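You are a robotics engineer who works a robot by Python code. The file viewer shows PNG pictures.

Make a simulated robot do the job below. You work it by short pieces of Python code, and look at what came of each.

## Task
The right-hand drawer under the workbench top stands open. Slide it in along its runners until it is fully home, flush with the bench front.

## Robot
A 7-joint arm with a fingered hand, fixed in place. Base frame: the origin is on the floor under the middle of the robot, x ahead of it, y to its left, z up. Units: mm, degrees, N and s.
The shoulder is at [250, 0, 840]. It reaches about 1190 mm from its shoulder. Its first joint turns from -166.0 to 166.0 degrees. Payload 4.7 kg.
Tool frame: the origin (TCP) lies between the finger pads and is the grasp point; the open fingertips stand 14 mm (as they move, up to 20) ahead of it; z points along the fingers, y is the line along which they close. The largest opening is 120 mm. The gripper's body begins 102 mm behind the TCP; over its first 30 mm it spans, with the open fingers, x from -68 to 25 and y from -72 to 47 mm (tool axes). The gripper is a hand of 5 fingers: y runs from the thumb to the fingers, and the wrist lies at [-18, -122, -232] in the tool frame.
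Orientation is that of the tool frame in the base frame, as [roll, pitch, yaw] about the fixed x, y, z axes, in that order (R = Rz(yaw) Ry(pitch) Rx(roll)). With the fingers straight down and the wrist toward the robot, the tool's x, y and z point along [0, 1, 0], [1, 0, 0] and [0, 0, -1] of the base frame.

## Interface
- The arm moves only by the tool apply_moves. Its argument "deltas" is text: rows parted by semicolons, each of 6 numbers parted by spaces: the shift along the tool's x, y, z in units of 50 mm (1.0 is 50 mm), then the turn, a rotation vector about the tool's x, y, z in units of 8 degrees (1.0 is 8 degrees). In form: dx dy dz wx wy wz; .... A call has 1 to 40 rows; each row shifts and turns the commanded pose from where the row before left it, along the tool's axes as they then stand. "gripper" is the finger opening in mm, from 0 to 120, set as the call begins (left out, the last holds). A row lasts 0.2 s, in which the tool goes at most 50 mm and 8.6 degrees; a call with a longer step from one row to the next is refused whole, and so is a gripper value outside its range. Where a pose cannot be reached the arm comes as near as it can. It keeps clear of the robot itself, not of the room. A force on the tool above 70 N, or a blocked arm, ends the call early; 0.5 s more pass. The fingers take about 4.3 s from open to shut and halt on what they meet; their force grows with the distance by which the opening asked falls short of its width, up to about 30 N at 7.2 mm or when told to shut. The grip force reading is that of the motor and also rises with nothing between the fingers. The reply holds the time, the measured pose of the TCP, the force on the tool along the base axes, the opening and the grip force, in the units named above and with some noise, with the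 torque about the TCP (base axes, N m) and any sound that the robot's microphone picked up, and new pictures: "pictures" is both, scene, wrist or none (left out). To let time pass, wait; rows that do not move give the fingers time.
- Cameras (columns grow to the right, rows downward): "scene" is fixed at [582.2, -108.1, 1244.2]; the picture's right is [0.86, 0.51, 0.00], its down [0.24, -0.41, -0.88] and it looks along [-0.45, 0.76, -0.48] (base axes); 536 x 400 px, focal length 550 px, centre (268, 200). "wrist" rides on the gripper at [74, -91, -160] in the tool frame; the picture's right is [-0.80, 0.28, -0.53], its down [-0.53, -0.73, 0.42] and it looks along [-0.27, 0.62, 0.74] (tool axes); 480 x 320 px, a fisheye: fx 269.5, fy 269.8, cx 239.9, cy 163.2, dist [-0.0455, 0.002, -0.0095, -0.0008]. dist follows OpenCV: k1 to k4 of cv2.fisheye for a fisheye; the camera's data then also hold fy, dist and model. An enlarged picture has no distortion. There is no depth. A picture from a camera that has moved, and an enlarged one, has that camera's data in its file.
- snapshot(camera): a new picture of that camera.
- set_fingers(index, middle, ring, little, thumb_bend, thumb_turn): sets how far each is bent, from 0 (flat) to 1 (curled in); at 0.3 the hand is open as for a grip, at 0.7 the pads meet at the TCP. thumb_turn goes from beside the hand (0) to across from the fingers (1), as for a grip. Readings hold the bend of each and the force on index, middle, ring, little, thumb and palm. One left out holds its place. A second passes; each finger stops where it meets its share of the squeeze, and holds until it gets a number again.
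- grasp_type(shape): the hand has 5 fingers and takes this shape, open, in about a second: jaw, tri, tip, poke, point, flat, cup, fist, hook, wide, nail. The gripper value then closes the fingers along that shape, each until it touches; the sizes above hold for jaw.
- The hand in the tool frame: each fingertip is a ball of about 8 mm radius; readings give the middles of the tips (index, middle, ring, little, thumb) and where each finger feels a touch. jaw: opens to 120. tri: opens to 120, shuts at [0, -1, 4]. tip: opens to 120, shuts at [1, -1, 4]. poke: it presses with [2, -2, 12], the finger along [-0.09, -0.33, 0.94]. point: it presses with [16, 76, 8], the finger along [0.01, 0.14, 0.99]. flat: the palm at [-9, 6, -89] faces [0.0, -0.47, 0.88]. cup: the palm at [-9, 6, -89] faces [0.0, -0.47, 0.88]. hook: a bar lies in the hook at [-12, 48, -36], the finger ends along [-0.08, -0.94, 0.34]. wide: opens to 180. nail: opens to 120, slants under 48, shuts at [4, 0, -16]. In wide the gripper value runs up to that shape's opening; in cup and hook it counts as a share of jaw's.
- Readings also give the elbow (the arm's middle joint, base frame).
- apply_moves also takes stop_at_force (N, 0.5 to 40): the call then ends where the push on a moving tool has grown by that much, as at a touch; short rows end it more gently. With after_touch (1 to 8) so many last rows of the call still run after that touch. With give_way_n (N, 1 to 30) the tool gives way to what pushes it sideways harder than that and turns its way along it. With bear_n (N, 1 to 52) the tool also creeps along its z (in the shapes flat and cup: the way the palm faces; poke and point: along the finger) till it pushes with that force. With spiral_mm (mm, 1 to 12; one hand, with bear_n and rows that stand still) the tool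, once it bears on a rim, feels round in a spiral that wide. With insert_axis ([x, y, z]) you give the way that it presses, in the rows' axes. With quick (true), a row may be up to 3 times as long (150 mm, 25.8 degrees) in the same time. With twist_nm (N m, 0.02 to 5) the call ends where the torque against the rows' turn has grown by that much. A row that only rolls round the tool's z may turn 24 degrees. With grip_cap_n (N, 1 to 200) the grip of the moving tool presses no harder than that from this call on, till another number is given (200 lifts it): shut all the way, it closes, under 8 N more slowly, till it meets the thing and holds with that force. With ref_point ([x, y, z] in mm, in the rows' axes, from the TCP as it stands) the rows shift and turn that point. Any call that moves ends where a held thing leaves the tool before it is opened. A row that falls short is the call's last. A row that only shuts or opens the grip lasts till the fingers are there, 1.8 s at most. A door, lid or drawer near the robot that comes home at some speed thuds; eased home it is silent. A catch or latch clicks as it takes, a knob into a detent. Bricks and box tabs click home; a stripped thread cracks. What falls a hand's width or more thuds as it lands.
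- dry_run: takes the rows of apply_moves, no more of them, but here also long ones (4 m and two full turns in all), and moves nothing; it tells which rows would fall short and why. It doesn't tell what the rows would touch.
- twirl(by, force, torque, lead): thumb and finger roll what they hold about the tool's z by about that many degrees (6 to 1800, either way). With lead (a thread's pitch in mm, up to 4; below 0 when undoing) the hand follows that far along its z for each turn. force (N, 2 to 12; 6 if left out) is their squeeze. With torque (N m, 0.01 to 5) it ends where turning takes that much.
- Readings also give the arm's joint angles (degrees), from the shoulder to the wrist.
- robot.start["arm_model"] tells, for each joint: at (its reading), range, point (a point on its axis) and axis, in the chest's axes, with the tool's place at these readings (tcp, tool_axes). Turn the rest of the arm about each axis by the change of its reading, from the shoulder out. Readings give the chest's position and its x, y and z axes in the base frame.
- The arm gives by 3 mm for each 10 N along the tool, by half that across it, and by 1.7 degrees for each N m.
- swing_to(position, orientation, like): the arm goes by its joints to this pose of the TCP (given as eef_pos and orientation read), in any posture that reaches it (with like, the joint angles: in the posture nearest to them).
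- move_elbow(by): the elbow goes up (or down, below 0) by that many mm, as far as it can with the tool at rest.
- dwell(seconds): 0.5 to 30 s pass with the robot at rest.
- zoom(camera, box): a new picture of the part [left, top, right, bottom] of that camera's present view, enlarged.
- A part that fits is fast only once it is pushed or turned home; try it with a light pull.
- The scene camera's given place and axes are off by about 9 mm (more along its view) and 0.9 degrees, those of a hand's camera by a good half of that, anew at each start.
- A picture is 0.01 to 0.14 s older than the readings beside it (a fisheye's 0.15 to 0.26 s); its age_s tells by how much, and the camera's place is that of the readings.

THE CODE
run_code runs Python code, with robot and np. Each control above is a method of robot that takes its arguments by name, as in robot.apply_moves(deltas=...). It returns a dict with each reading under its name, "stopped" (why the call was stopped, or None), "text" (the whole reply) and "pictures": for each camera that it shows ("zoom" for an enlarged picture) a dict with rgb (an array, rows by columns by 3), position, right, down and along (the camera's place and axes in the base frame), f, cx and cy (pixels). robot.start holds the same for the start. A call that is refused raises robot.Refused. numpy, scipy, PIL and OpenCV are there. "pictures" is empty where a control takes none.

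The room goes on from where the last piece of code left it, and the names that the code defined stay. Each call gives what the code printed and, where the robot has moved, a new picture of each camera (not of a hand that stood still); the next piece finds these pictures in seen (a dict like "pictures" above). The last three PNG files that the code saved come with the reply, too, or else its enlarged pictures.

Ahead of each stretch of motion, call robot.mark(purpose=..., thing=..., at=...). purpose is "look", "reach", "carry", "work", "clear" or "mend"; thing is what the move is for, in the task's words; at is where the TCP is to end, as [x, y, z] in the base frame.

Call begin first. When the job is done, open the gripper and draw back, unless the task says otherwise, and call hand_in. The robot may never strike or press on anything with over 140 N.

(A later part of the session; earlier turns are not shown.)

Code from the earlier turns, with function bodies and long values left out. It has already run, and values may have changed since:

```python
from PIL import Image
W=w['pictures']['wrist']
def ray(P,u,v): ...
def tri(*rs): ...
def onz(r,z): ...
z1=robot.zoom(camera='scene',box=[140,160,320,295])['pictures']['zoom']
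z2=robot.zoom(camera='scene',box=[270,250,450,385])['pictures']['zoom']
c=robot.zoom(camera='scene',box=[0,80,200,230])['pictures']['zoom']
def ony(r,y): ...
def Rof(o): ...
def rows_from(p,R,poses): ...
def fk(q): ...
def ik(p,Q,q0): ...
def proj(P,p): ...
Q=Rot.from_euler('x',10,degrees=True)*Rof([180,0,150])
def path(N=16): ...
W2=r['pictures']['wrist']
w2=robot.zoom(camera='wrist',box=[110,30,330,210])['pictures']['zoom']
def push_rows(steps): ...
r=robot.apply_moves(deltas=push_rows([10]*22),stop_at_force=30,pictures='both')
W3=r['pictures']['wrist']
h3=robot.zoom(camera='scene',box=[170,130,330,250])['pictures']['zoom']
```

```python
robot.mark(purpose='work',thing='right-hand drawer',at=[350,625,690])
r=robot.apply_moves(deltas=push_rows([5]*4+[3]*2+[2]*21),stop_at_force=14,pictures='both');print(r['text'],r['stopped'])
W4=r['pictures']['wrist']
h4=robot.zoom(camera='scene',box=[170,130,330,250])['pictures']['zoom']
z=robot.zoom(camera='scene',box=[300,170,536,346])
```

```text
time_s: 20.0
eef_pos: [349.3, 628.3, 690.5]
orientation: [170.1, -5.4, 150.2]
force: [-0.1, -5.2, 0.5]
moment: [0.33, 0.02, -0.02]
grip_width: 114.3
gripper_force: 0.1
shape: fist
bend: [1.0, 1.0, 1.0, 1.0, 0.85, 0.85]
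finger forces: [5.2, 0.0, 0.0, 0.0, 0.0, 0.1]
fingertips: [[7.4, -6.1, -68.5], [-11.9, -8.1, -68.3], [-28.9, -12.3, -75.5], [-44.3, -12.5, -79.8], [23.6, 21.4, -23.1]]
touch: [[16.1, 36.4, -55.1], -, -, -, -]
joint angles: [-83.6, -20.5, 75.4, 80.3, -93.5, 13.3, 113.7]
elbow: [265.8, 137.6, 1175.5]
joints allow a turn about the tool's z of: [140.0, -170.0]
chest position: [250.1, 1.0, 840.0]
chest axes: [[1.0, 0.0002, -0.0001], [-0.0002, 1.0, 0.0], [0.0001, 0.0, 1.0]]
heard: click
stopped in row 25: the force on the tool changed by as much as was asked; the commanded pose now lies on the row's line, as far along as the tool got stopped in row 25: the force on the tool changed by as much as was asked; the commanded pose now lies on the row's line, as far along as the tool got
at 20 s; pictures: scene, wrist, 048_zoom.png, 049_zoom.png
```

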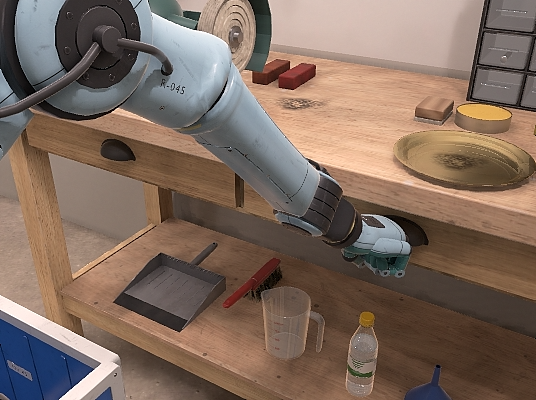

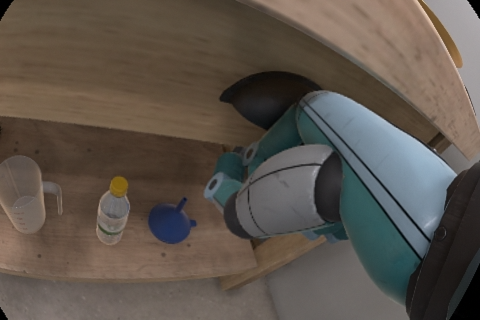

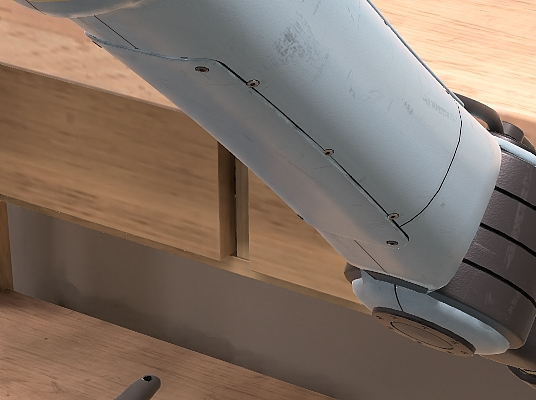

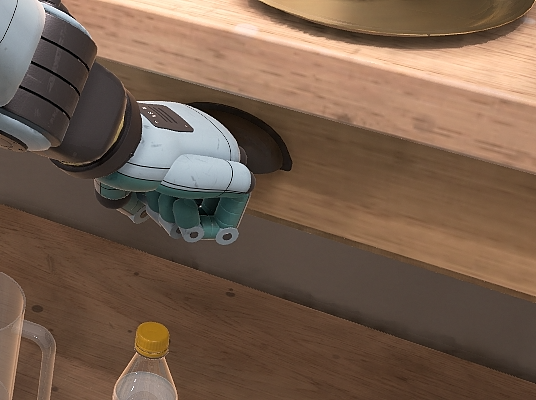

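```python
j=robot.zoom(camera='scene',box=[200,170,290,237])['pictures']['zoom']
im=np.clip(j['rgb'].astype(float)*1.6,0,255).astype('uint8')
Image.fromarray(im).resize((im.shape[1]*2,im.shape[0]*2),Image.LANCZOS).save('j.png')
k=robot.zoom(camera='wrist',box=[390,100,480,190])['pictures']['zoom']
Image.fromarray(np.clip(k['rgb'].astype(float)*1.6,0,255).astype('uint8')).save('k.png')
print('right corner',onz(ray(h4,251,270),701),'left drawer corner',onz(ray(h4,221,260),701))
```

```text
right corner [ 56.6 689.6 701. ] left drawer corner [ 34.3 690.7 701. ]
at 20 s; pictures: j.png, k.png
```

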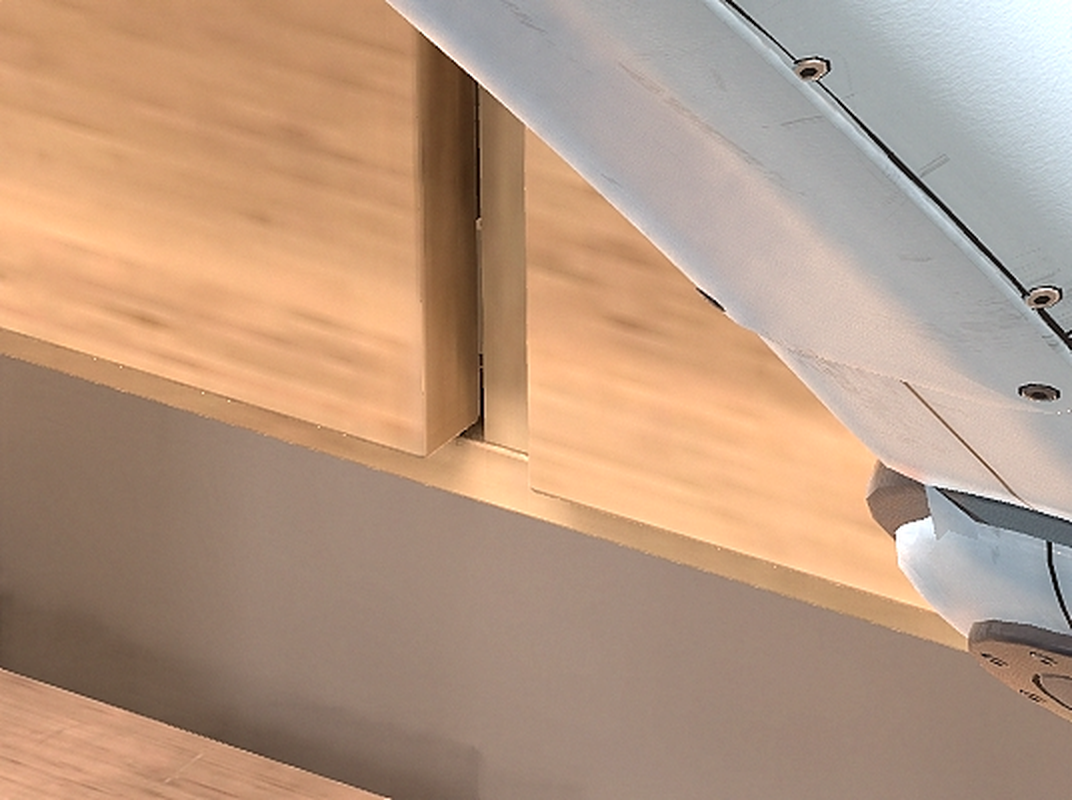

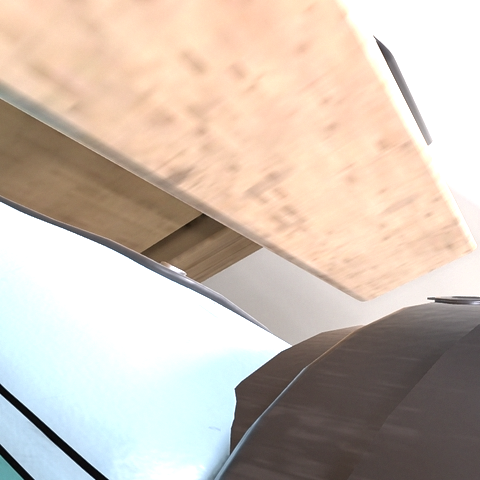

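```python
robot.mark(purpose='clear',thing='right-hand drawer',at=[350,488,690])
r=robot.apply_moves(deltas=push_rows([-5,-13,-22,-30,-30,-22,-13,-5]));print(r['text'],r['stopped'])
if not r['stopped']:
    r=robot.grasp_type(shape='jaw');print(r['text'])
f1=robot.zoom(camera='scene',box=[300,170,536,346])['pictures']['zoom']
f2=robot.zoom(camera='scene',box=[200,170,290,237])['pictures']['zoom']
```

```text
time_s: 22.2
eef_pos: [350.0, 488.6, 690.5]
orientation: [171.4, -4.9, 150.6]
force: [0.1, -0.7, 0.4]
moment: [0.0, 0.01, 0.02]
grip_width: 0.2
gripper_force: 0.0
shape: fist
bend: [1.0, 1.0, 1.0, 1.0, 0.85, 0.85]
finger forces: [0.0, 0.1, 0.1, 0.0, 0.0, 0.0]
fingertips: [[7.4, -6.1, -68.5], [-11.9, -8.1, -68.3], [-28.9, -12.3, -75.5], [-44.3, -12.5, -79.8], [23.6, 21.4, -23.1]]
joint angles: [-80.8, -44.4, 81.3, 99.5, -96.2, 11.1, 114.1]
elbow: [251.7, 8.7, 1180.7]
joints allow a turn about the tool's z of: [140.0, -170.0]
chest position: [250.1, 1.1, 840.0]
chest axes: [[1.0, 0.0, -0.0001], [0.0, 1.0, -0.0001], [0.0001, 0.0001, 1.0]] None
time_s: 23.1
eef_pos: [350.1, 488.7, 690.4]
orientation: [171.4, -4.9, 150.6]
force: [0.4, 0.6, 0.0]
moment: [0.0, 0.02, 0.03]
grip_width: 108.5
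gripper_force: 0.1
shape: jaw
bend: [0.34, 0.36, 0.38, 0.42, 0.33, 0.97]
finger forces: [0.0, 0.1, 0.0, 0.0, 0.0, 0.1]
fingertips: [[6.4, 61.3, 4.3], [-13.7, 59.4, 5.4], [-32.2, 57.7, 1.8], [-52.8, 54.0, -16.0], [1.7, -66.7, 3.6]]
joint angles: [-80.7, -44.3, 81.2, 99.5, -96.1, 11.0, 113.9]
elbow: [251.7, 8.7, 1180.7]
chest position: [250.1, 1.1, 840.0]
chest axes: [[1.0, 0.0, -0.0001], [0.0, 1.0, -0.0001], [0.0001, 0.0001, 1.0]]
at 23 s; pictures: scene, wrist, 055_zoom.png, 056_zoom.png
```

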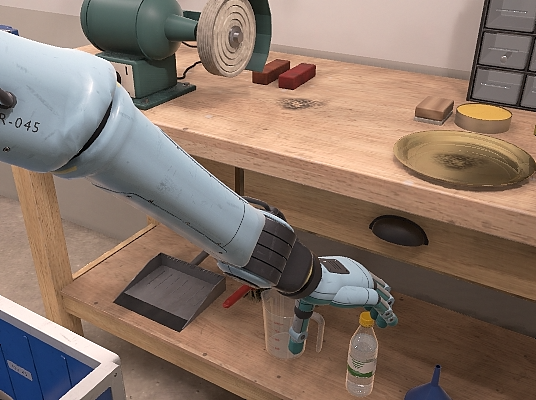

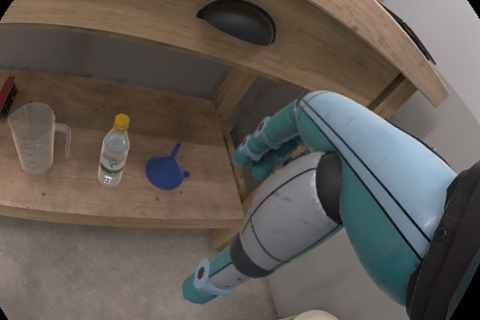

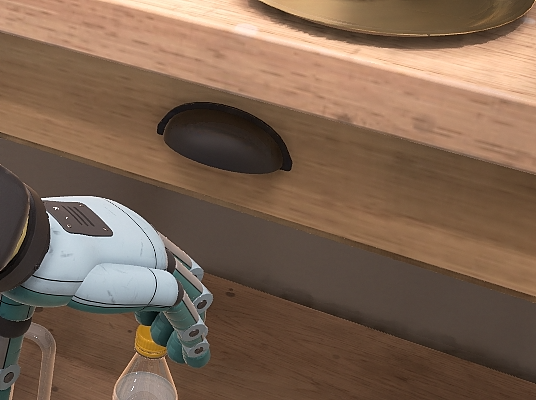

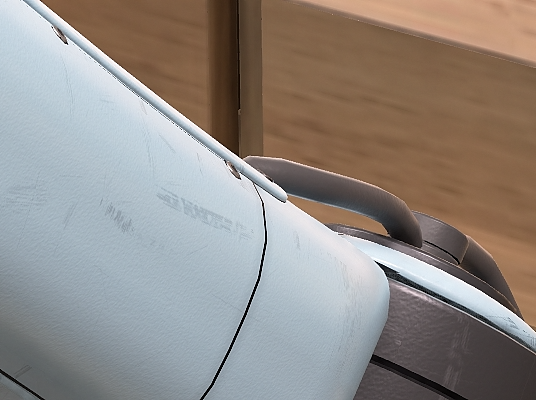

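Request:
hand_in()

```text
Handed in.
```

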